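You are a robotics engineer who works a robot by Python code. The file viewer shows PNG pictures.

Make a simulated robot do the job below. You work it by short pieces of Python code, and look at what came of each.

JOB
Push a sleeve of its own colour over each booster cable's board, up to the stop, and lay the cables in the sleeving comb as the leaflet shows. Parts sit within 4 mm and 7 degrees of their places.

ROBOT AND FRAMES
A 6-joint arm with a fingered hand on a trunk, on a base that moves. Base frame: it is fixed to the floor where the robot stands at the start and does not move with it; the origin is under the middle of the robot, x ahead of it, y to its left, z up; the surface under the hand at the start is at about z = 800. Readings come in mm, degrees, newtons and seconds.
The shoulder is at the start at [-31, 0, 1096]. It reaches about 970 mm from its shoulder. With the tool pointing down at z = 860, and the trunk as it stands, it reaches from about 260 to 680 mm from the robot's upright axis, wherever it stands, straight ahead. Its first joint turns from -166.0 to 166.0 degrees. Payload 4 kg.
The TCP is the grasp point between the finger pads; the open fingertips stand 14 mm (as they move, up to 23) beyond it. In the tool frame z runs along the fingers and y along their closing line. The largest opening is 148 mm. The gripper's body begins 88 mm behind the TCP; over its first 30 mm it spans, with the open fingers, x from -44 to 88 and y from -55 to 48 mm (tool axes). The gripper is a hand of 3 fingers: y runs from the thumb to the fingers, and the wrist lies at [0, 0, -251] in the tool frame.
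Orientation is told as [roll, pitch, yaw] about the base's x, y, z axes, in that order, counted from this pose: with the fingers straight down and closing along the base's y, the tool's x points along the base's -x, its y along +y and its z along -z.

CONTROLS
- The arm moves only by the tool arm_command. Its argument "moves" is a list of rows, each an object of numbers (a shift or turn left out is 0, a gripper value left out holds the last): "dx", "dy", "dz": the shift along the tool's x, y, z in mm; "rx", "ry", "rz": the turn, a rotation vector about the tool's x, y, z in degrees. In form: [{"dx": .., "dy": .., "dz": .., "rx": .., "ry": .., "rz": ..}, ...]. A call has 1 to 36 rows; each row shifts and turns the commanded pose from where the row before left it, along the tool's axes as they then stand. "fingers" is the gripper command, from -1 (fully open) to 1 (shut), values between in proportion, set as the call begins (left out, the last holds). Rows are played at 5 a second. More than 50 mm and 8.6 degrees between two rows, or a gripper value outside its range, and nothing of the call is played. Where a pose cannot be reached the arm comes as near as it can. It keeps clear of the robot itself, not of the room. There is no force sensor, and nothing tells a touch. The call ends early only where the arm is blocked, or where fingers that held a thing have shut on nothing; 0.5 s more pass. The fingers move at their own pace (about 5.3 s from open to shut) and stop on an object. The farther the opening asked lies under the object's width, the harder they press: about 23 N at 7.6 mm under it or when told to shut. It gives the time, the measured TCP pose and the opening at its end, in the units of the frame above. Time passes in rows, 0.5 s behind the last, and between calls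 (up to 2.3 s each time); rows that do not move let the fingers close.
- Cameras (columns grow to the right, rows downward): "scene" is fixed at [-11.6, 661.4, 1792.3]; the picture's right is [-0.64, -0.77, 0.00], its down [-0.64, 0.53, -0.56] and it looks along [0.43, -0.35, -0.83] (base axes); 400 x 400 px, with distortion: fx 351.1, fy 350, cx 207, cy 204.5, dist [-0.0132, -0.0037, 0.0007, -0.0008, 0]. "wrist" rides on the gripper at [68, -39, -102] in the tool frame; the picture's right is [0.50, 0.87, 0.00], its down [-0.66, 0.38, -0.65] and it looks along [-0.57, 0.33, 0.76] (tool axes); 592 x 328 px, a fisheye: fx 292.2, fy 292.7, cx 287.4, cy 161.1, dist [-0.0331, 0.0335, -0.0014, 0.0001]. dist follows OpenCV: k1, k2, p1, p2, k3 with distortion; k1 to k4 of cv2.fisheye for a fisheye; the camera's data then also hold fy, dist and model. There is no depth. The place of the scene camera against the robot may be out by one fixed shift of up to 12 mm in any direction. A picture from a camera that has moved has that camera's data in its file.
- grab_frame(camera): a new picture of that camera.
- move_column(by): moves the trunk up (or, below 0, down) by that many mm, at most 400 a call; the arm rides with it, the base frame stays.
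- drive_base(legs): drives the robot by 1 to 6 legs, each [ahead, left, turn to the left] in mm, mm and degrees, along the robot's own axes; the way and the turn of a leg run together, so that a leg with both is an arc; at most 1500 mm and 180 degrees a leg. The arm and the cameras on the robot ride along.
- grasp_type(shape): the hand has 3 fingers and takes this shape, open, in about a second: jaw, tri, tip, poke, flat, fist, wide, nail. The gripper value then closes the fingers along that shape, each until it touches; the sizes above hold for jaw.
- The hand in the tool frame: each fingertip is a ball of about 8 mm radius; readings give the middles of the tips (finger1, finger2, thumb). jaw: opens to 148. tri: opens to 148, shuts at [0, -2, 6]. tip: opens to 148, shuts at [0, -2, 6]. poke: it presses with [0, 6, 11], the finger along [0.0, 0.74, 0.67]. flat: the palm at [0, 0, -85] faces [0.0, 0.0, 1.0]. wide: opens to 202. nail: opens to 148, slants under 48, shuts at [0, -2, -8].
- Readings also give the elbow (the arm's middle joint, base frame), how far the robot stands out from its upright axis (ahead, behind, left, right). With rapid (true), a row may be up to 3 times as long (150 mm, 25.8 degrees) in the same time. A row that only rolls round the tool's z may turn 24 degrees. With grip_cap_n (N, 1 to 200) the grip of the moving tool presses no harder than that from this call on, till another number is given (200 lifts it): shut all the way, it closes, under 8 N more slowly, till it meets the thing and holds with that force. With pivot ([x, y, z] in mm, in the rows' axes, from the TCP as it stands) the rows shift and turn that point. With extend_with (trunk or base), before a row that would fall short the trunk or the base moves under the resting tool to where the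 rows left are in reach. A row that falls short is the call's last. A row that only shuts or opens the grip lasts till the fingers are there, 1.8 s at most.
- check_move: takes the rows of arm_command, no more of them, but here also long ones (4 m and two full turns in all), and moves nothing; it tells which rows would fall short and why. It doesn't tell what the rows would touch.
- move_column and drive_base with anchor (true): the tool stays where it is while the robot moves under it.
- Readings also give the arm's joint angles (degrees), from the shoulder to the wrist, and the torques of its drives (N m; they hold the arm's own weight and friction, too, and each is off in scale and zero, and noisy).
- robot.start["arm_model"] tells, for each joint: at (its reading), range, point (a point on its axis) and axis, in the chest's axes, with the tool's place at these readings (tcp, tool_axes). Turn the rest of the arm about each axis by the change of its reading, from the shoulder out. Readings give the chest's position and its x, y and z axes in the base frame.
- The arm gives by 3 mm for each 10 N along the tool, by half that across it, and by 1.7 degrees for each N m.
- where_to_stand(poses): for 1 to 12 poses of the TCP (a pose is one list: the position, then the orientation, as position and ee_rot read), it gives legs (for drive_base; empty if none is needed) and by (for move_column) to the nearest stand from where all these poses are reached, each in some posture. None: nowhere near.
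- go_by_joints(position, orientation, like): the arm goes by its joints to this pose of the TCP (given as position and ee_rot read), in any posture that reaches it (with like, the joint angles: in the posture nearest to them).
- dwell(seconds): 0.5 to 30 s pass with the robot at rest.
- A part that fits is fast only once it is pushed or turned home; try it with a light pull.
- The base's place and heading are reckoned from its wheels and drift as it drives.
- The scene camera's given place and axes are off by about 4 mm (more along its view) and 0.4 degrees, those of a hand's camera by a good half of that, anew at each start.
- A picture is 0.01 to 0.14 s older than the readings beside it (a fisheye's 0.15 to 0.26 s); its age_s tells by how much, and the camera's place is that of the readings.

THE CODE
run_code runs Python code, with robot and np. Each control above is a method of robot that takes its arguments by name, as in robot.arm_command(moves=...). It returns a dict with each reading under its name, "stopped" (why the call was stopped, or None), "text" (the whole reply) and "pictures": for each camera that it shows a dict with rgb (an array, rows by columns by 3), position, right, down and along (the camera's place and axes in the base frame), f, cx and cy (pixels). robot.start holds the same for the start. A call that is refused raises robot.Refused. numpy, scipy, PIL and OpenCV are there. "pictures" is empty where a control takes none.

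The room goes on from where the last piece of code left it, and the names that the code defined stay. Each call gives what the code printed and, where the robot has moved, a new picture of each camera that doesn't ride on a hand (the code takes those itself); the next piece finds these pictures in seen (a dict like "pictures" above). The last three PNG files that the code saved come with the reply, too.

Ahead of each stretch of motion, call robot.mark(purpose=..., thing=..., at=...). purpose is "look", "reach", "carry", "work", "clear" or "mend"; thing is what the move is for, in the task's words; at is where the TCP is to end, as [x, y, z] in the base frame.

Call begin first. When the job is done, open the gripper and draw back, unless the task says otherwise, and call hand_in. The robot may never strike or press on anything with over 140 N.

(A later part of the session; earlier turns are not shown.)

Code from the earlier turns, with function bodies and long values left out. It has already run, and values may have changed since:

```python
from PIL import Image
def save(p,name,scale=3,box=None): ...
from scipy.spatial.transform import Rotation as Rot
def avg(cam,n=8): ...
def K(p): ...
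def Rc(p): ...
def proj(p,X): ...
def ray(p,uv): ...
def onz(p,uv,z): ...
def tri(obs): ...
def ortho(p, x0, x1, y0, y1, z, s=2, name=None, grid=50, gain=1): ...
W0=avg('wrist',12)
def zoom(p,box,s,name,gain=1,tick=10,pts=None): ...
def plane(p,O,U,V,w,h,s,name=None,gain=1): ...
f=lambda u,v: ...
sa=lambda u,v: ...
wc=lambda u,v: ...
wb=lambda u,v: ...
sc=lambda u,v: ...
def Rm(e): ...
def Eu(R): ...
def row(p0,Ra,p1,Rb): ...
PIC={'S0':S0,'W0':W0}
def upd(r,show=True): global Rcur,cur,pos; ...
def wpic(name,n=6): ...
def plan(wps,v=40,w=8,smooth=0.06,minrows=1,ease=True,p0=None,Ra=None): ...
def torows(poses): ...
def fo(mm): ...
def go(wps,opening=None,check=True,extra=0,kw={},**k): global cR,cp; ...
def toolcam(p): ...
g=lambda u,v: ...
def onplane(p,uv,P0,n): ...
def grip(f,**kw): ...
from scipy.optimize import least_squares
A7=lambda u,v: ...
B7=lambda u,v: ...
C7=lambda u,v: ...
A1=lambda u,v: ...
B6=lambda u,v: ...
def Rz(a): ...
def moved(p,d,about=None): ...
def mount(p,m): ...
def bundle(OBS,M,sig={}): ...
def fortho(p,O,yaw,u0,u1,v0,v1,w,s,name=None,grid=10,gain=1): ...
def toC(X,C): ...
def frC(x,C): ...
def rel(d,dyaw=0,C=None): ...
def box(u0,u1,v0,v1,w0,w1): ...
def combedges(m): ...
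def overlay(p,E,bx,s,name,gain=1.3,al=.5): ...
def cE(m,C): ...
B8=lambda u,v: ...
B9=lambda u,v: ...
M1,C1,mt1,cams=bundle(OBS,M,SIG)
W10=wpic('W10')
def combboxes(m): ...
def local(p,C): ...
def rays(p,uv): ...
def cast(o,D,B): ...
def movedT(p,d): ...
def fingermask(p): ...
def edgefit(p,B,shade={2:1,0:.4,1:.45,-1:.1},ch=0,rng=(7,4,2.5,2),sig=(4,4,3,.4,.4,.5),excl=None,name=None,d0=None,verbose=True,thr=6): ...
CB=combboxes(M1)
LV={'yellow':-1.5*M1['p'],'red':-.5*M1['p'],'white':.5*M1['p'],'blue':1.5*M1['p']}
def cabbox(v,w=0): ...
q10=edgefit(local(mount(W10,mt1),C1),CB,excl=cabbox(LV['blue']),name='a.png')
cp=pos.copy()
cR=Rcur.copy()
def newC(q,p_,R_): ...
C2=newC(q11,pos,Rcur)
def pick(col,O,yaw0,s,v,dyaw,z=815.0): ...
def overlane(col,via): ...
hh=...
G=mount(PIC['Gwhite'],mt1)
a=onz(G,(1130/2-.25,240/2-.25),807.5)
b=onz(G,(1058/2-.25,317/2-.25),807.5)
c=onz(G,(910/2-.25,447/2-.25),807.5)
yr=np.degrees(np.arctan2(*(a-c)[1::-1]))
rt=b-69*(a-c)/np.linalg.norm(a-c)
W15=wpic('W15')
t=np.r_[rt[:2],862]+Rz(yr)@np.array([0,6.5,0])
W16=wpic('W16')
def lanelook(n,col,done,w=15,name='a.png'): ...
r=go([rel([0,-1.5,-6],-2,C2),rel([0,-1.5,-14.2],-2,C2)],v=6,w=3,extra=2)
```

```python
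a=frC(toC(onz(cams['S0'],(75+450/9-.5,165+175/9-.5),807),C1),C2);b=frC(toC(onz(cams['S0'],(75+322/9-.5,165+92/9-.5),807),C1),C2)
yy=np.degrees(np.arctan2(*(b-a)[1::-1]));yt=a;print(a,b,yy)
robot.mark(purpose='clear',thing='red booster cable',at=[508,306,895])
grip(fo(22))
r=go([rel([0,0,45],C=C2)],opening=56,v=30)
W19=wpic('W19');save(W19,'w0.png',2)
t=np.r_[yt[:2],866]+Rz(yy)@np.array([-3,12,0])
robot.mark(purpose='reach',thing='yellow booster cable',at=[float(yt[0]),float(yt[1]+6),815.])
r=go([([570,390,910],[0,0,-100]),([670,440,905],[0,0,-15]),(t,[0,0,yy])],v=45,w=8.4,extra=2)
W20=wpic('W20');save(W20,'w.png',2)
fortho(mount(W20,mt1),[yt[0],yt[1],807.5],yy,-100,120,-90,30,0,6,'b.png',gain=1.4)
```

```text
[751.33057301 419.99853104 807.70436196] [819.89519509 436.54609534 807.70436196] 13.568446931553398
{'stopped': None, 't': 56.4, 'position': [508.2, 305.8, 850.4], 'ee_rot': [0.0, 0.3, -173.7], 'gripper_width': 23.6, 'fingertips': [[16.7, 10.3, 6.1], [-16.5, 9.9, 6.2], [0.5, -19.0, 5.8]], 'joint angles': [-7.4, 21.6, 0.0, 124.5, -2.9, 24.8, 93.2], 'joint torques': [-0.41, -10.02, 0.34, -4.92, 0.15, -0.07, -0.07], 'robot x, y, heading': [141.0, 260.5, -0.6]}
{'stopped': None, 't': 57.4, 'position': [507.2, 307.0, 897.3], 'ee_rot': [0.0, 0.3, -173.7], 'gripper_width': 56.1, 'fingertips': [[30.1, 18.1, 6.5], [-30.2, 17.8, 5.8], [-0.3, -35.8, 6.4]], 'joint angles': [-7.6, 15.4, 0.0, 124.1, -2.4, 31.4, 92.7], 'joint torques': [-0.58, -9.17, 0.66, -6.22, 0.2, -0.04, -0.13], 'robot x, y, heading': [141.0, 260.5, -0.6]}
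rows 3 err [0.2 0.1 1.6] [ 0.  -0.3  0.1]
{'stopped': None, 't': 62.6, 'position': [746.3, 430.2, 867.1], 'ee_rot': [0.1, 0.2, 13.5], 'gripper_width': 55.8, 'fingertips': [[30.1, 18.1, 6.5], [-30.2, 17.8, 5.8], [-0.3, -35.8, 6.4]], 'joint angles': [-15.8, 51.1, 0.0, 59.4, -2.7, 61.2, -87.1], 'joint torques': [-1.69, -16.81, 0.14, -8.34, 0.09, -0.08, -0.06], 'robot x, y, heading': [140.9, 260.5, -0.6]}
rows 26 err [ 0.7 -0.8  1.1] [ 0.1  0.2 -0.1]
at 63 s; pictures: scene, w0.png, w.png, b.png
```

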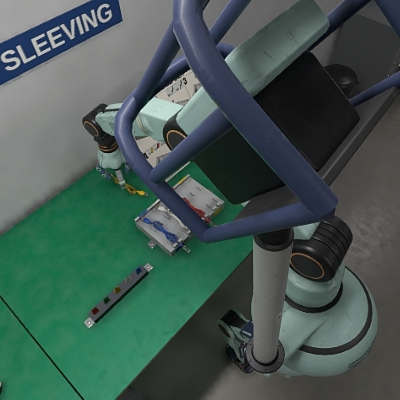

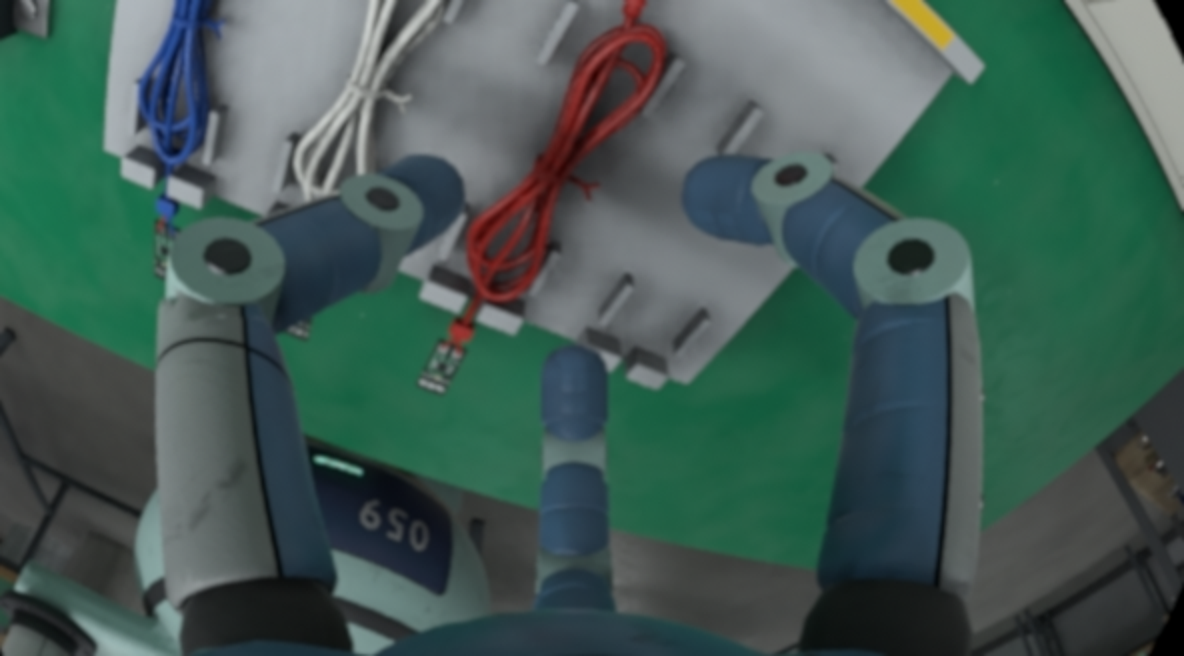

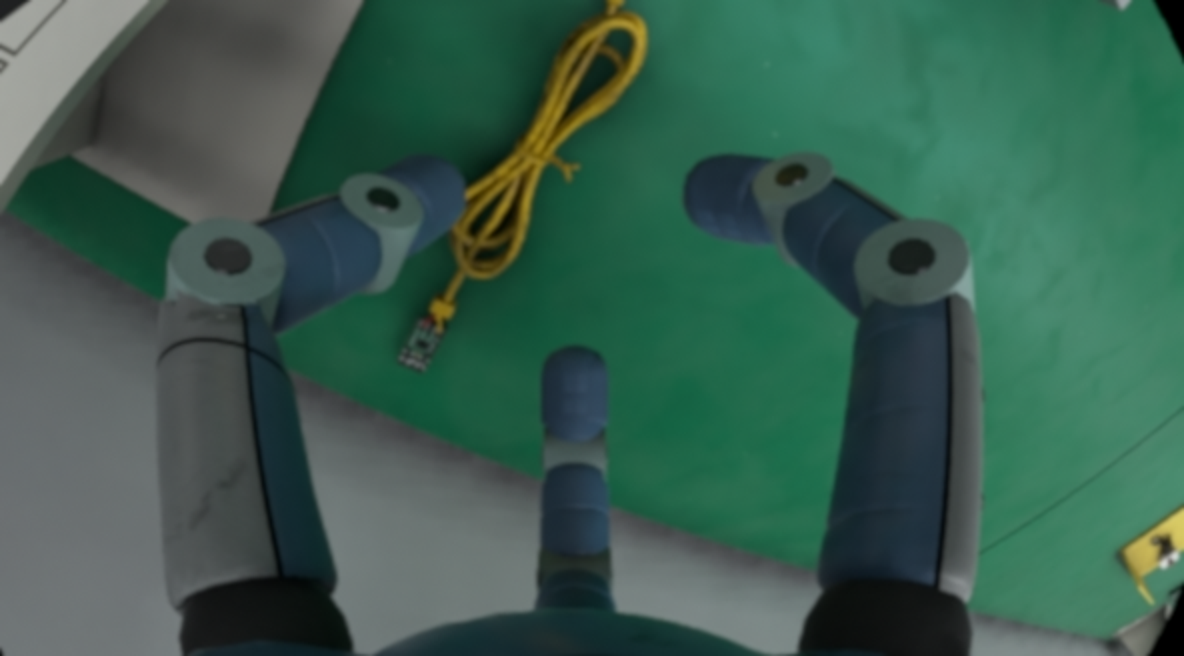

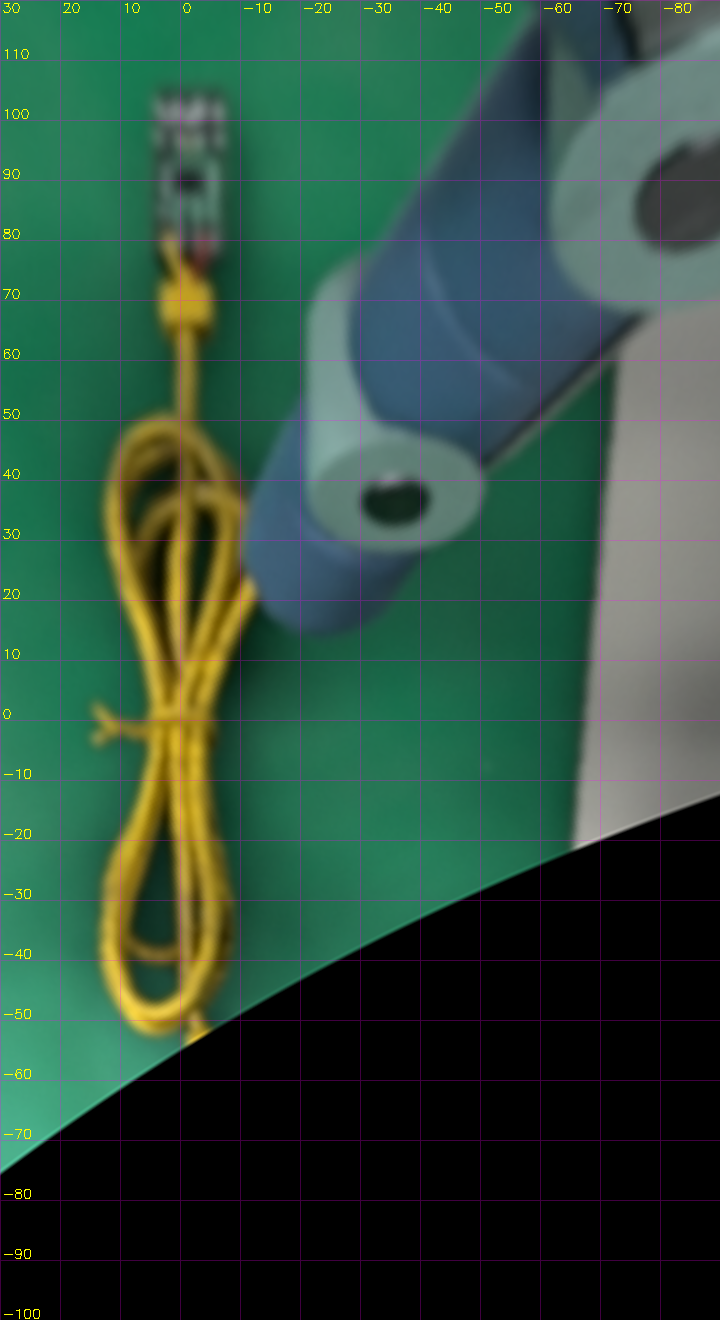

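```python
r=pick('yellow',yt,yy,-2.5,-0.3,-0.6,z=815.4)
save(PIC['Gyellow'],'g.png',2)
if r and 7<r['gripper_width']<15:
    t=frC([62.3,LV['yellow']-8.8,31],C2)
    robot.mark(purpose='carry',thing='yellow booster cable',at=[float(t[0]),float(t[1]),850.])
    r=go([(cp+[-3,3,45],cR),([620,415,900],[0,0,3]),([560,340,905],[0,0,-70]),(t+[0,0,30],[0,0,C2[3]+178]),(t,[0,0,C2[3]+178])],v=42,w=8.4,extra=2)
    q21=lanelook('W21','yellow',['blue','white','red'])
```

```text
{'stopped': None, 't': 63.9, 'position': [747.3, 425.4, 815.3], 'ee_rot': [0.1, 0.3, 13.0], 'gripper_width': 55.8, 'fingertips': [[30.1, 18.1, 6.5], [-30.2, 17.8, 5.8], [-0.3, -35.8, 6.4]], 'joint angles': [-15.1, 55.6, 0.0, 59.1, -2.7, 57.1, -87.1], 'joint torques': [-1.65, -16.66, 0.46, -8.08, 0.11, -0.14, -0.09], 'robot x, y, heading': [140.9, 260.5, -0.6]}
rows 4 err [ 0.8 -0.4 -0.1] [0.  0.3 0. ]
{'stopped': None, 't': 66.9, 'position': [746.8, 425.4, 814.8], 'ee_rot': [0.1, 0.3, 13.0], 'gripper_width': 11.2, 'fingertips': [[5.7, 3.6, 5.6], [-4.0, 3.2, 5.0], [0.4, -16.7, 5.4]], 'joint angles': [-15.1, 55.6, 0.0, 59.3, -2.7, 56.9, -87.0], 'joint torques': [-1.27, -16.67, 0.43, -8.31, 0.15, 0.03, -0.13], 'robot x, y, heading': [140.9, 260.5, -0.6]}
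{'stopped': None, 't': 73.0, 'position': [514.5, 246.8, 865.4], 'ee_rot': [0.0, -0.2, -173.7], 'gripper_width': 11.5, 'fingertips': [[5.7, 3.6, 5.6], [-4.0, 3.2, 5.0], [0.4, -16.7, 5.4]], 'joint angles': [1.2, 20.2, 0.0, 123.2, 0.2, 27.9, 81.9], 'joint torques': [-0.32, -10.5, 0.63, -4.94, 0.12, -0.17, -0.13], 'robot x, y, heading': [140.9, 260.5, -0.6]}
rows 30 err [-1.  -1.   0.5] [-0.   0.2  0.1]
edgefit n 57 mad 0.19 d [ 0.21  0.34 -0.27 -0.25 -0.58  0.43] tcp [ 61.4 -99.1  31.2] rot [  0.23   0.39 178.51]
h 25.18546526864054
at 73 s; pictures: scene, g.png, a.png, b.png
```

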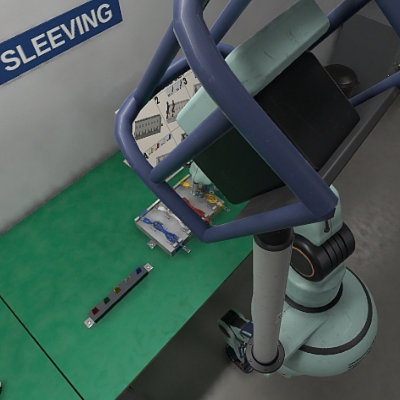

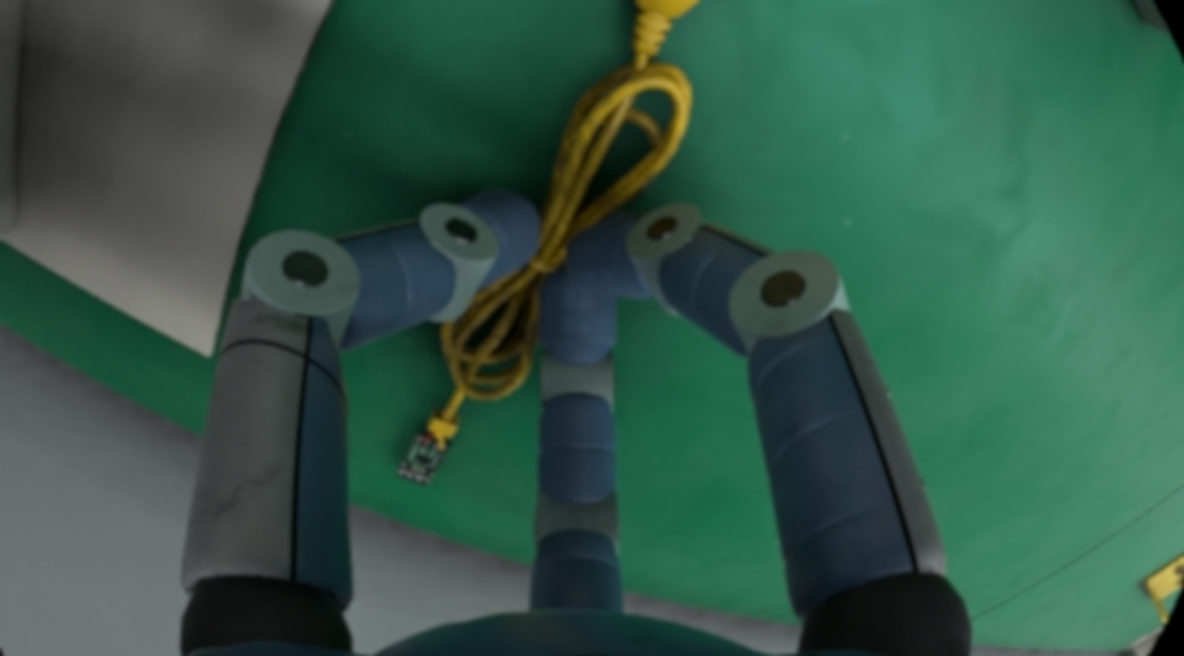

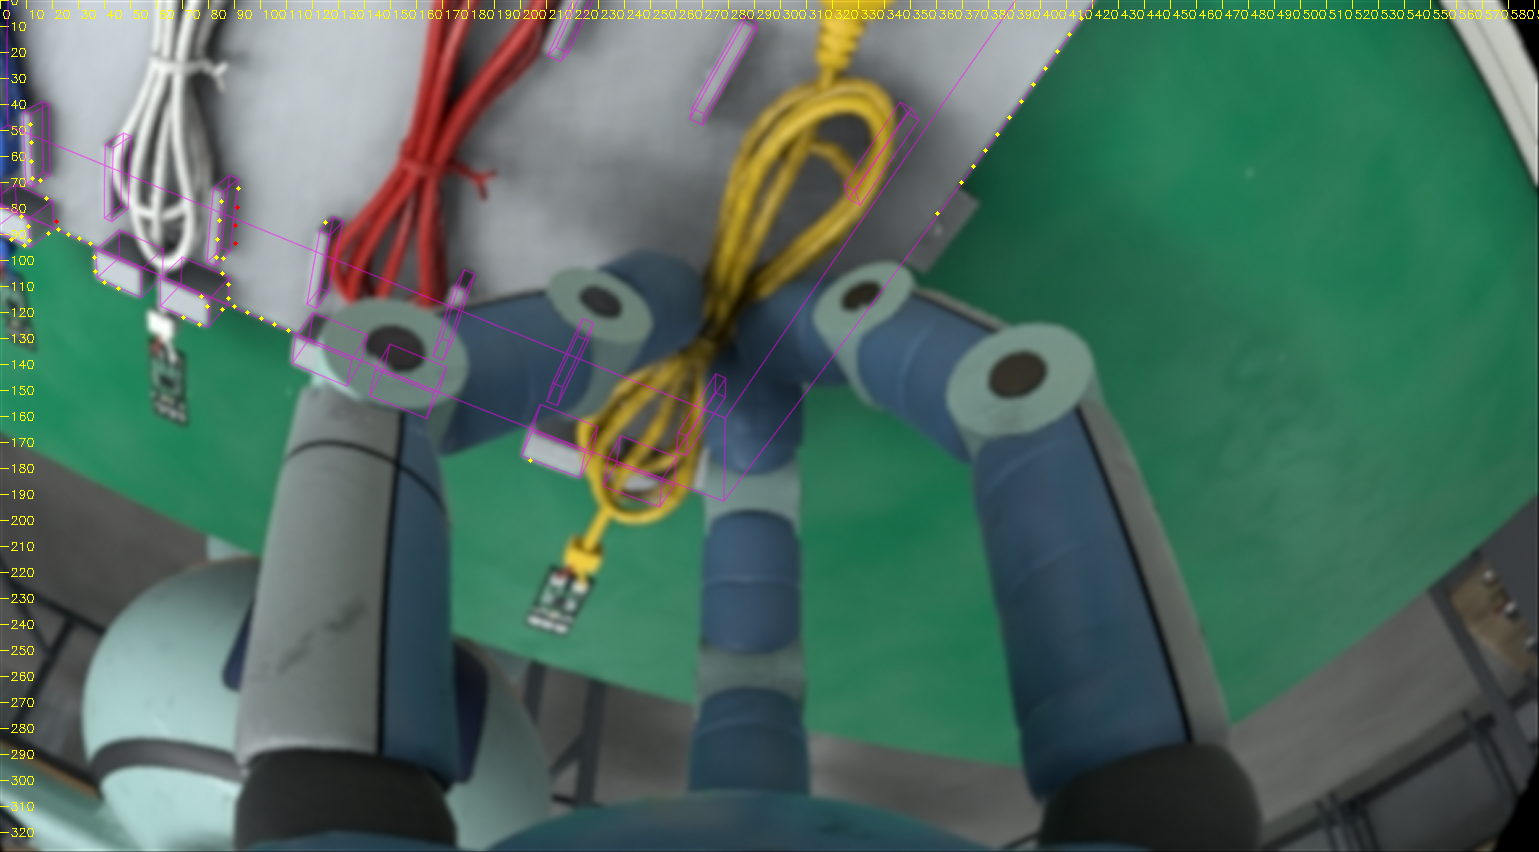

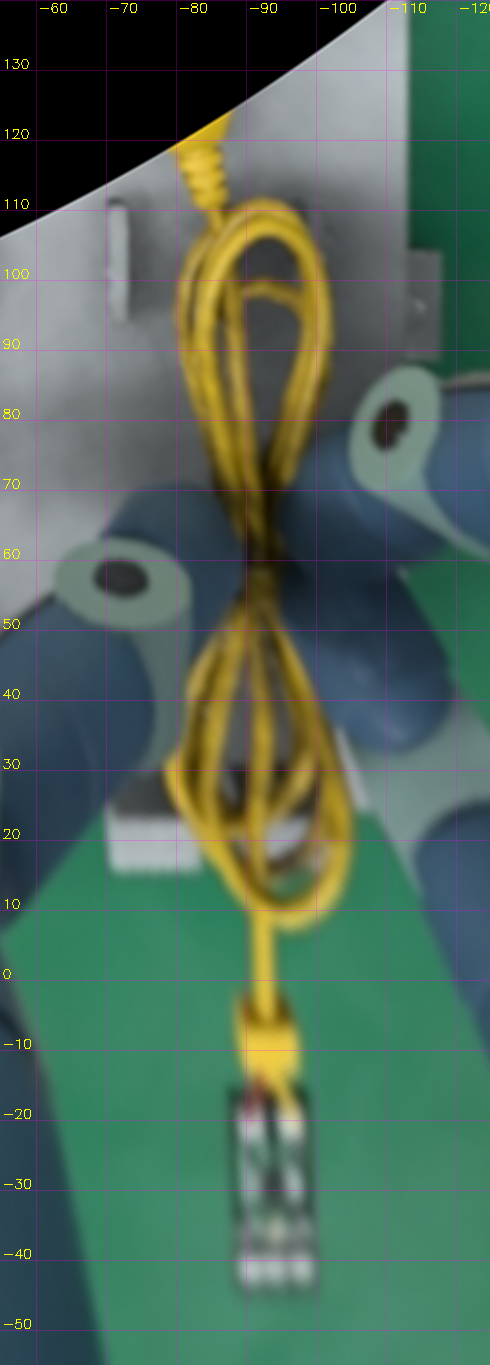

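```python
r=go([rel([0,0.5,-6],-2.1,C2),rel([0,0.5,-15],-2.1,C2)],v=6,w=3,extra=2)
q22=lanelook('W22','yellow',['blue','white','red'],0,None);save(PIC['W22'],'w.png',2.5)
zoom(W10,(0,0,155,60),10,'c.png',1.5,5)
```

```text
{'stopped': None, 't': 74.3, 'position': [516.2, 247.5, 851.0], 'ee_rot': [0.1, -0.2, -175.5], 'gripper_width': 11.5, 'fingertips': [[5.7, 3.6, 5.6], [-4.0, 3.2, 5.0], [0.4, -16.7, 5.4]], 'joint angles': [1.1, 22.2, 0.0, 123.1, 0.1, 25.9, 83.9], 'joint torques': [-0.09, -10.51, 0.28, -4.64, 0.16, -0.2, -0.11], 'robot x, y, heading': [140.9, 260.5, -0.6]}
rows 6 err [ 0.8 -0.8  1.1] [-0.1  0.2  0.4]
edgefit n 65 mad 0.26 d [ 0.23  0.11  0.55  0.19 -0.48  0.01] tcp [ 63.2 -98.9  17.7] rot [-1.2000e-01  2.7000e-01  1.7629e+02]
h 9.977457535516564
at 74 s; pictures: scene, b.png, w.png, c.png
```

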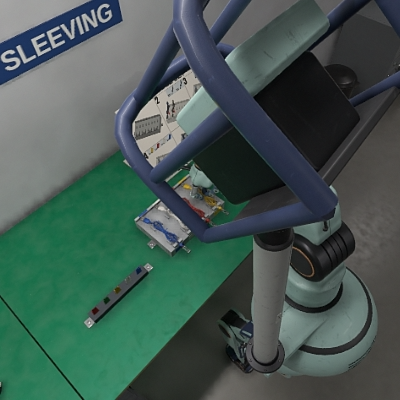

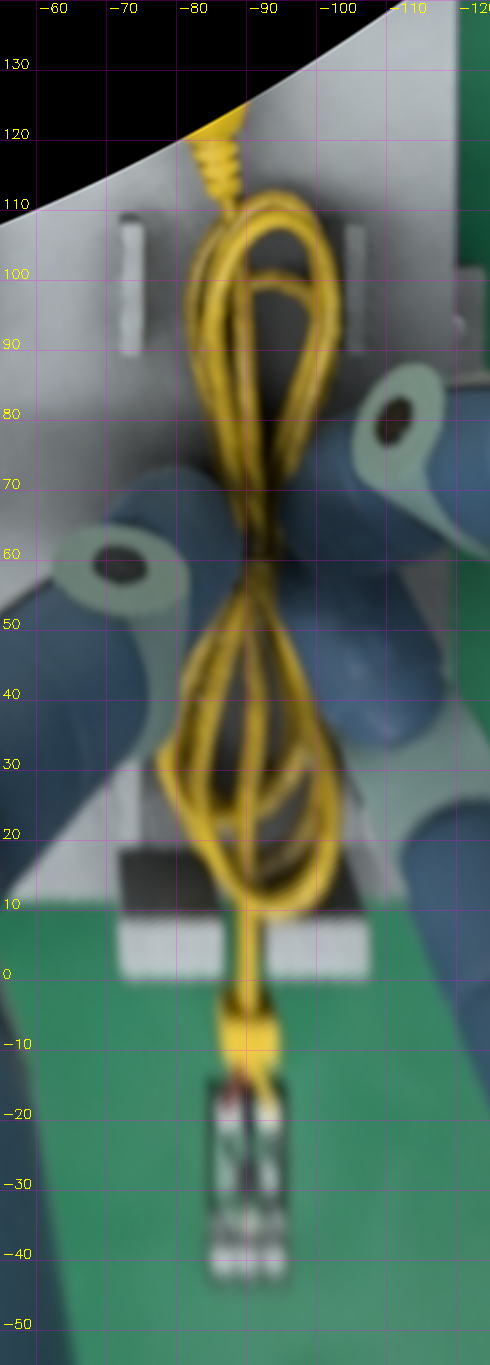

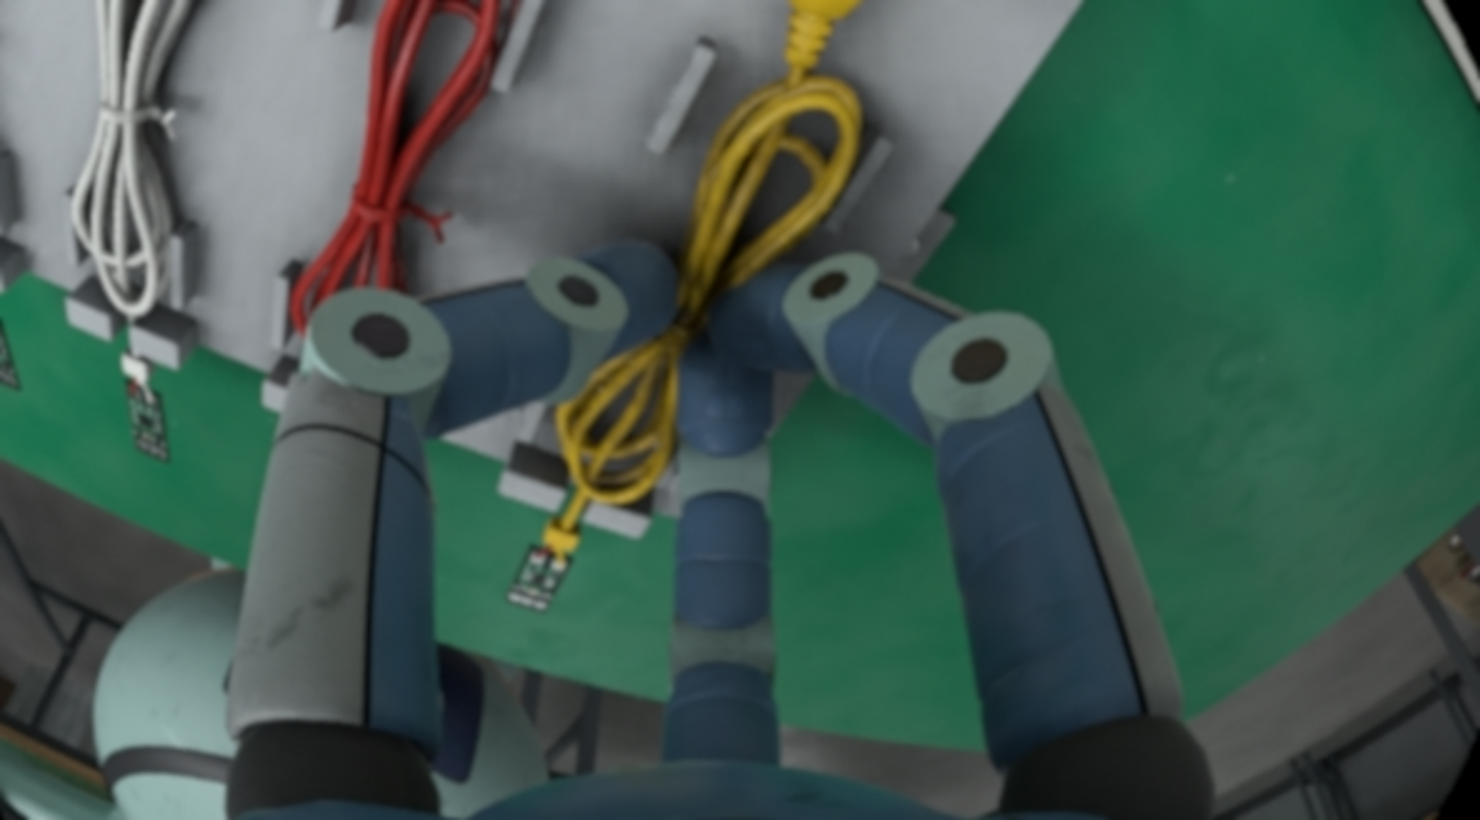

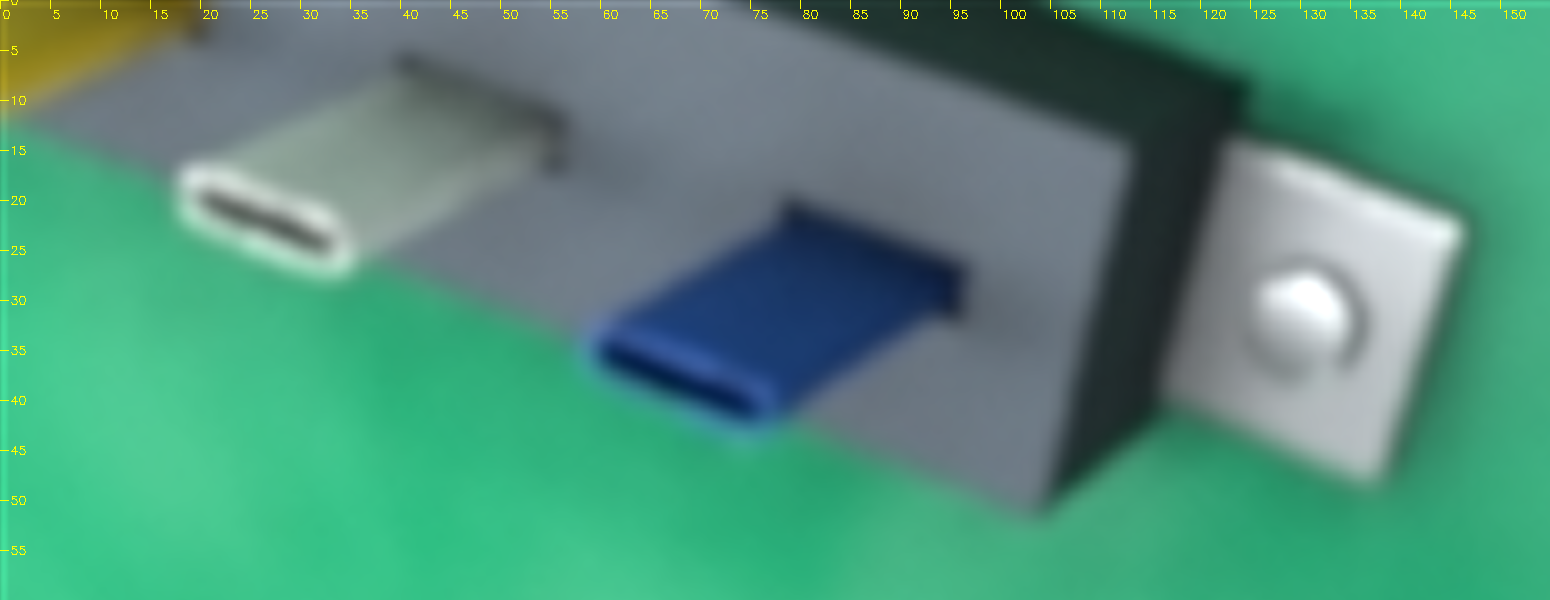

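```python
robot.mark(purpose='clear',thing='yellow booster cable',at=[516,248,905])
r=go([rel([0,0,-1.2],0,C2)],opening=22,extra=3)
r=go([rel([0,0,55],C=C2)],opening=44,v=30,extra=2)
W23=wpic('W23');save(W23,'w0.png',2.5)
ALLC=sum([cabbox(v) for v in LV.values()],[])
q23=edgefit(local(mount(W23,mt1),C2),CB,excl=ALLC)
def vert(p,uv,P):
    f=lambda z:proj(p,np.array([P[0],P[1],z[0]]))-uv
    s=least_squares(f,[P[2]]);return s.x[0],s.fun.round(1)
zt=-33
b=onz(q10,(125,8.3),zt);print('rack back-right bottom',b);zr,e=vert(q10,(113.3,14.8),b);print(zr,e)
print('front right top',onz(q10,(104,52.3),zr))
sl=[onz(q10,u,zr) for u in[(78,19.5),(97.3,26.7),(96.3,32.3),(39.5,5),(57,11.5),(56.3,17.3)]];print(np.round(sl,1))
cb=(sl[0]+sl[2])/2;print(cb,vert(q10,(68.2,37.7),cb));cw=(sl[3]+sl[5])/2;zs,e=vert(q10,(26.6,22.1),cw);print(cw,zs,e)
ortho(q10,-5,50,195,290,zs,14,'a.png',10,1.5)
Sl=local(cams['S0'],C1);ortho(Sl,-20,70,180,430,zs,5,'b.png',10,1.5)
```

```text
{'stopped': None, 't': 75.3, 'position': [515.7, 247.4, 850.5], 'ee_rot': [0.0, -0.1, -175.5], 'gripper_width': 22.4, 'fingertips': [[17.4, 8.6, 6.2], [-16.1, 10.2, 6.6], [0.0, -18.7, 6.0]], 'joint angles': [1.1, 22.3, 0.0, 123.1, 0.2, 25.8, 83.8], 'joint torques': [-0.18, -9.68, 0.37, -3.78, 0.12, 0.29, -0.04], 'robot x, y, heading': [141.0, 260.5, -0.6]}
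rows 4 err [ 0.3 -0.9  1.8] [-0.   0.1  0.4]
{'stopped': None, 't': 76.4, 'position': [515.8, 248.3, 904.2], 'ee_rot': [0.1, -0.1, -175.5], 'gripper_width': 44.4, 'fingertips': [[26.9, 15.0, 5.7], [-26.1, 14.2, 5.8], [0.2, -30.1, 5.9]], 'joint angles': [1.0, 15.1, 0.0, 122.4, 0.1, 33.7, 84.0], 'joint torques': [0.01, -9.42, 0.41, -6.61, 0.15, 0.06, -0.11], 'robot x, y, heading': [141.0, 260.5, -0.6]}
rows 5 err [ 0.4 -0.   0.5] [-0.1  0.1  0.4]
edgefit n 109 mad 0.24 d [-0.14  0.59  1.52 -0.11 -0.28  0.23] tcp [ 62.5 -97.6  71.8] rot [  0.19   0.19 176.5 ]
rack back-right bottom [ 45.23489345 209.55383671 -33.        ]
-13.253266254881572 [-0.1 -0.2]
front right top [ 13.50196685 209.40080359 -13.25326625]
[[ 31.5 238.8 -13.3]
 [ 31.7 220.2 -13.3]
 [ 27.  220.  -13.3]
 [ 31.8 279.2 -13.3]
 [ 31.7 260.3 -13.3]
 [ 26.8 260.1 -13.3]]
[ 29.2961926  229.41422341 -13.25326625] (np.float64(12.535699177354171), array([-0.2, -0.3]))
[ 29.29119208 269.63568745 -13.25326625] 12.744577953630747 [-0.4 -0.7]
at 76 s; pictures: scene, w0.png, a.png, b.png
```

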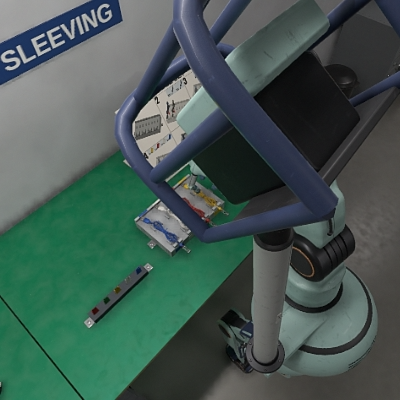

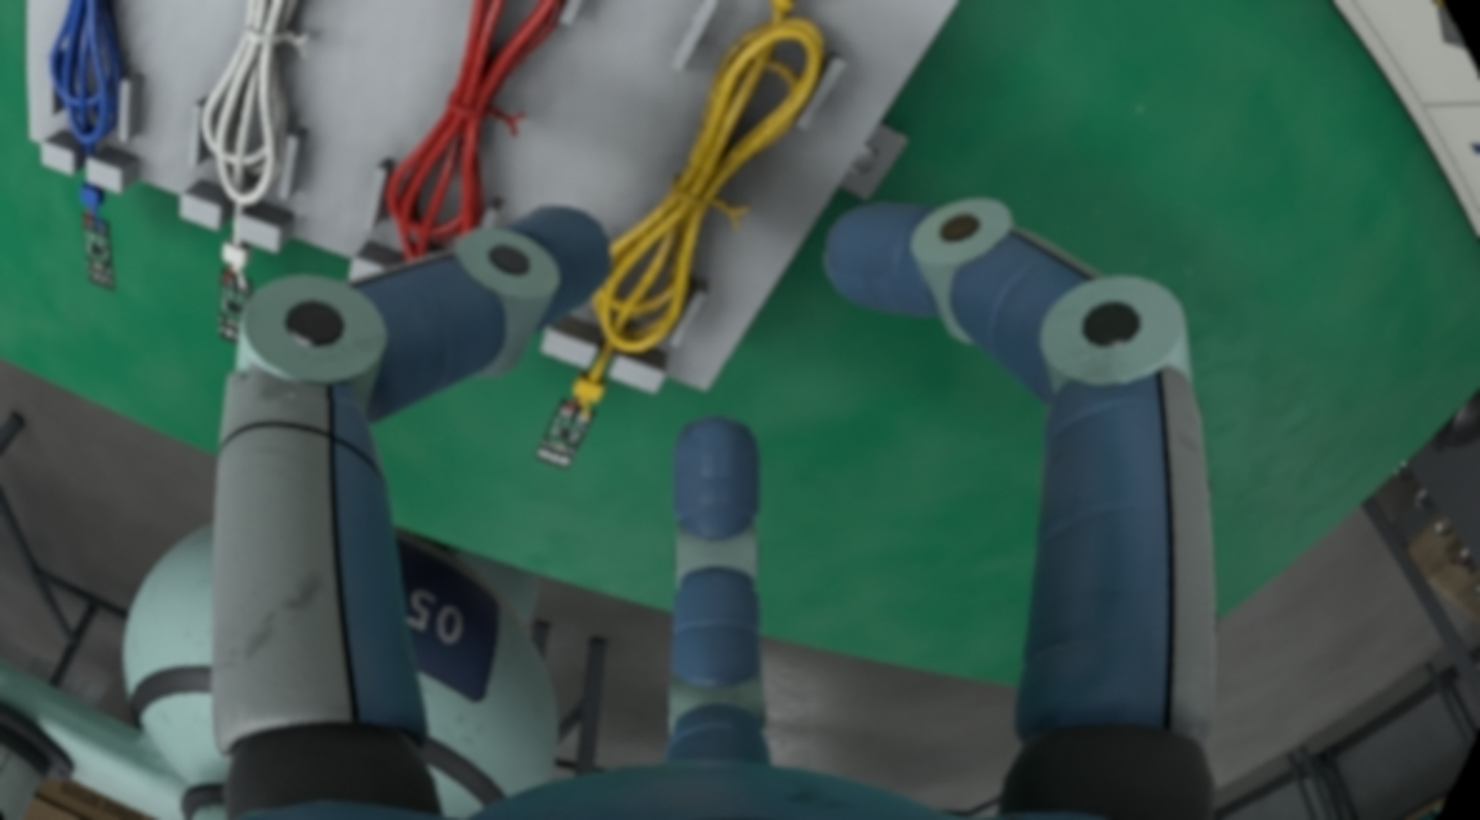

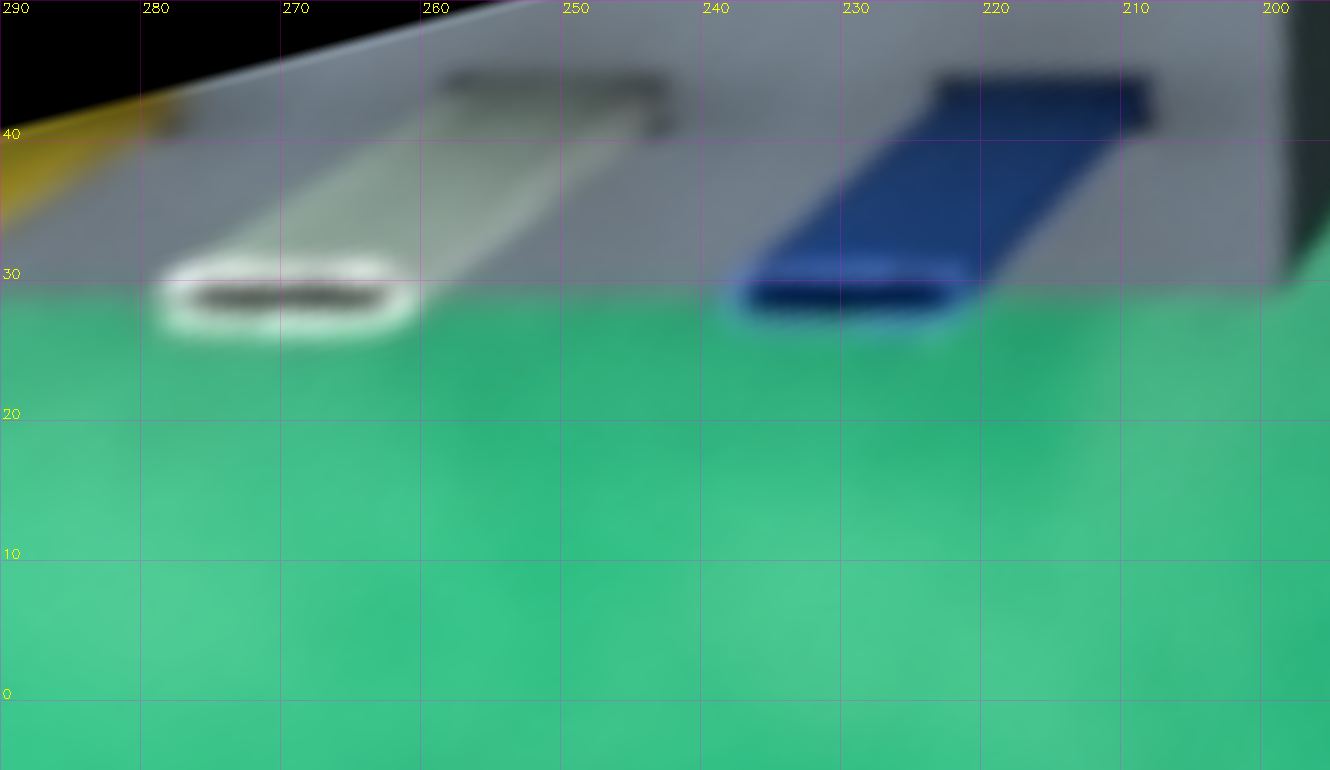

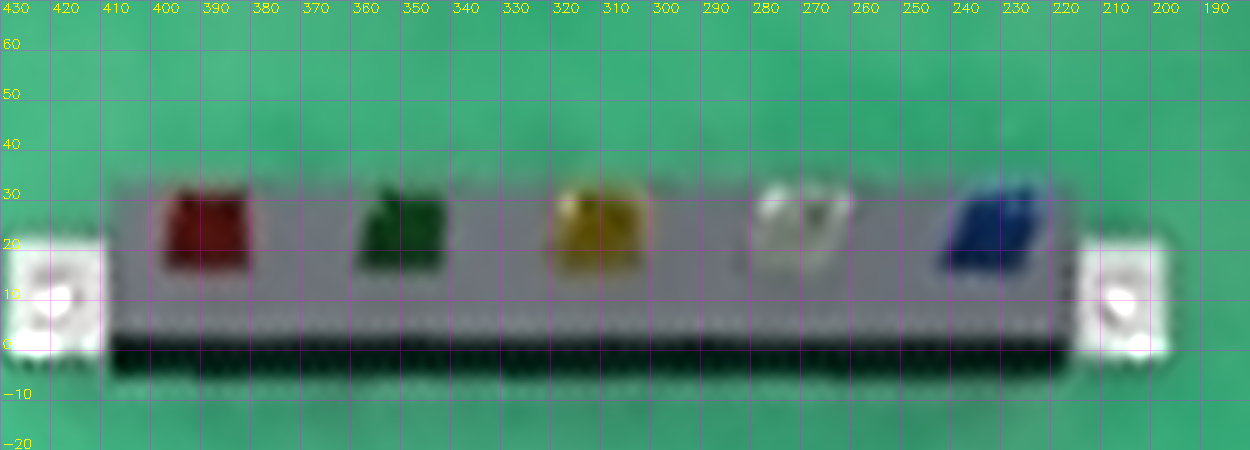

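```python
AM=robot.start['arm_model'];JI=[0,1,3,4,5,6]
def fk(q):
    R=np.eye(3);t=np.zeros(3)
    for i,a in zip(JI,q):
        Q=Rot.from_rotvec(np.array(AM['axis'][i])*np.radians(a-AM['at'][i])).as_matrix();c=np.array(AM['point'][i])
        t=t+R@(c-Q@c);R=R@Q
    return R@np.array(AM['tcp'])+t,R@np.array(AM['tool_axes']).T
CA=np.array(robot.start['chest axes']).T;CP=np.array([-62,0,1100.5])
lo=np.array([AM['range'][i][0] for i in JI]);hi=np.array([AM['range'][i][1] for i in JI])
def ik(p,R,base,q0):
    Rb=Rz(base[2]);pc=CA.T@(Rb.T@(p-np.r_[base[:2],0])-CP);Rcc=CA.T@Rb.T@R
    def f(q):
        a,b=fk(q);return np.r_[a-pc,Rot.from_matrix(b@Rcc.T).as_rotvec()*300]
    s=least_squares(f,q0);return s.x,np.abs(s.fun).max()
def Rins(al): a=np.radians(al);return np.array([[np.sin(a),0,np.cos(a)],[0,-1,0],[np.cos(a),0,-np.sin(a)]]).T
def Rpick(al): return Rins(al+90)
SV={'blue':229.4,'white':269.4,'yellow':309.4,'red':389.4}
def pickpose(col,al=30,up=0): R=Rpick(al);return np.array([29.3,SV[col],12.6-6.5+up])-R@[0,-12,6],R
def inspose(col,u,al=30): R=Rins(al);return np.array([u,LV[col],7])-R@[0,-12,6],R
def W_(pr,C): return frC(pr[0],C),Rz(C[3])@pr[1]
T={'pb':pickpose('blue'),'pr':pickpose('red'),'pru':pickpose('red',up=50),'ib':inspose('blue',-90),'iy':inspose('yellow',-90),'ib2':inspose('blue',-40),'iy2':inspose('yellow',-40)}
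print(robot.where_to_stand(poses=[[float(x) for x in np.r_[W_(v,C2)[0],Eu(W_(v,C2)[1])]] for v in T.values()])['text'])
for base in [(-40,620,0),(-70,600,0),(0,680,0),(-60,540,0)]:
    print(base)
    for k,v in T.items():
        q,e=ik(*W_(v,C2),np.array(base,float),[0,50,60,0,90,90] if k[0]=='p' else [50,20,130,80,50,0])
        print('  ',k,q.round(0),round(e,1),'margin',np.minimum(q-lo,hi-q).min().round(0))
```

```text
legs: [[-150.0, 375.0, 0.0]]
by: 0.0
(-40, 620, 0)
   pb [ 4. 51. 68. -6. 81. 80.] 0.0 margin 34.0
   pr [-10.  49.  73.  -0.  79.  93.] 0.0 margin 36.0
   pru [-11.  45.  73.  -0.  83.  93.] 0.0 margin 32.0
   ib [ 50.  43. 136. 122.  68. -90.] 0.0 margin 11.0
   iy [ 61.  51. 105. 100.  62. -66.] 0.0 margin 42.0
   ib2 [ 43.  42. 132. 127.  65. -86.] 0.0 margin 15.0
   iy2 [ 56.  51. 101. 103.  59. -63.] 0.0 margin 46.0
(-70, 600, 0)
   pb [ 2. 56. 57. -5. 87. 81.] 0.0 margin 28.0
   pr [-12.  55.  61.   0.  85.  94.] 0.0 margin 30.0
   pru [-12.  50.  62.   0.  89.  94.] 0.0 margin 26.0
   ib [ 44.  42. 135. 127.  67. -89.] 0.0 margin 12.0
   iy [ 57.  50. 106. 104.  61. -66.] 0.0 margin 41.0
   ib2 [ 38.  42. 130. 132.  63. -85.] 0.0 margin 17.0
   iy2 [ 52.  51. 101. 107.  57. -63.] 0.0 margin 46.0
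(0, 680, 0)
   pb [10. 47. 78. -8. 75. 75.] 0.0 margin 40.0
   pr [-5. 43. 86. -2. 72. 89.] 0.0 margin 43.0
   pru [-5. 38. 87. -2. 76. 88.] 0.0 margin 39.0
   ib [ 61.  45. 131. 109.  67. -87.] 0.0 margin 16.0
   iy [ 68.  54.  97.  92.  65. -60.] 0.0 margin 50.0
   ib2 [ 54.  44. 128. 115.  65. -83.] 0.0 margin 19.0
   iy2 [ 63.  55.  94.  95.  62. -58.] 0.0 margin 53.0
(-60, 540, 0)
   pb [-3. 55. 61. -3. 85. 86.] 0.0 margin 30.0
   pr [-17.  56.  59.   2.  86.  99.] 0.0 margin 29.0
   pru [-17.  51.  60.   2.  90.  99.] 0.0 margin 25.0
   ib [ 37.  41. 143. 137.  72. -95.] 0.0 margin 4.0
   iy [ 54.  46. 117. 111.  62. -75.] 0.0 margin 30.0
   ib2 [ 31.  41. 137. 141.  67. -90.] 0.0 margin 10.0
   iy2 [ 48.  47. 112. 115.  59. -71.] 0.0 margin 35.0
at 76 s; pictures: scene
```

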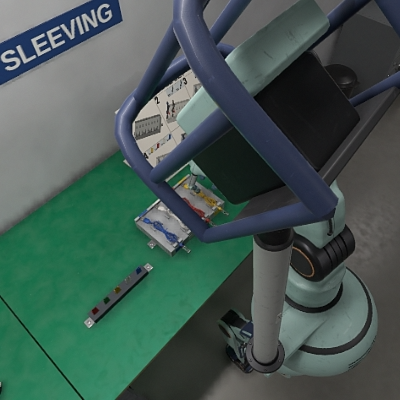

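```python
for uv in [(547,625),(600,642),(5,420),(18,560),(165,640),(470,735)]: print(uv,onz(W10,g(*uv),0).round(0))
a=ortho(W10,-1500,500,-300,1700,0,.35,None,250);b=ortho(W0,-1500,500,-300,1700,0,.35,None,250)
Image.fromarray(np.hstack([a,b])).save('a.png')
```

```text
(547, 625) [-1044.  -255.     0.]
(600, 642) [-1031.  -418.     0.]
(5, 420) [-1350.  1397.     0.]
(18, 560) [-2281.  1453.     0.]
(165, 640) [-2296.   788.    -0.]
(470, 735) [-2014.  -425.     0.]
at 76 s; pictures: a.png
```

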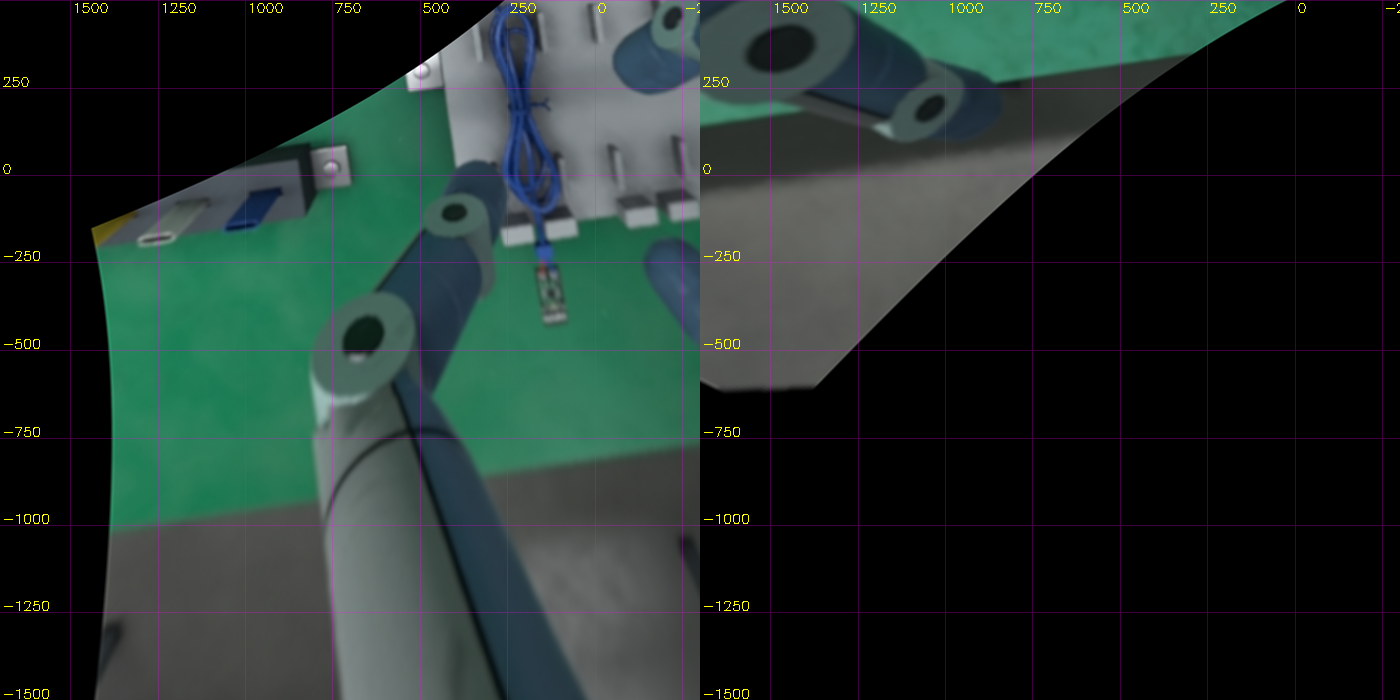

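```python
t,Rp=W_(pickpose('blue'),C2)
robot.mark(purpose='reach',thing='blue sleeve',at=[float(x) for x in t])
upd(robot.drive_base(legs=[[-152,385,0]]));cp=pos.copy();cR=Rcur.copy()
if not cur['stopped']:
    r=go([W_(pickpose('blue',up=38),C2)],opening=48,v=35,extra=2)
    W24=wpic('W24');save(W24,'w.png',2.5)
    RB=np.array([(13.4,45.3,209.5,409.4,-33,-13.2)])
    SB=lambda v:(26.8,31.8,v-9,v+9,-13.2,12.6)
    overlay(local(mount(W24,mt1),C2),box(*RB[0])+sum([box(*SB(229.4+40*i)) for i in range(5)],[])+combedges(M1),(0,0,592,328),2.6,'a.png')
```

```text
{'stopped': None, 't': 80.2, 'position': [366.5, 636.1, 904.8], 'ee_rot': [0.2, -0.1, -175.6], 'gripper_width': 44.3, 'fingertips': [[26.9, 15.0, 5.7], [-25.8, 15.3, 5.4], [0.2, -30.1, 5.9]], 'joint angles': [1.0, 15.2, 0.0, 122.3, 0.0, 33.8, 84.1], 'joint torques': [0.31, -9.31, 0.32, -6.23, 0.18, -0.06, -0.11], 'robot x, y, heading': [-15.8, 648.2, -0.4]}
{'stopped': None, 't': 81.7, 'position': [440.1, 556.9, 882.7], 'ee_rot': [-0.5, -30.1, -171.8], 'gripper_width': 47.9, 'fingertips': [[27.4, 15.6, 5.4], [-28.3, 15.7, 6.2], [-0.4, -31.7, 6.3]], 'joint angles': [6.5, 44.1, 0.0, 76.7, -6.5, 79.6, 77.3], 'joint torques': [-0.04, -15.05, 0.53, -6.81, 0.04, 0.49, -0.11], 'robot x, y, heading': [-15.8, 647.9, -0.4]}
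rows 7 err [-0.5  0.6 -0.5] [ 0.4  0.2 -0.3]
at 82 s; pictures: scene, w.png, a.png
```

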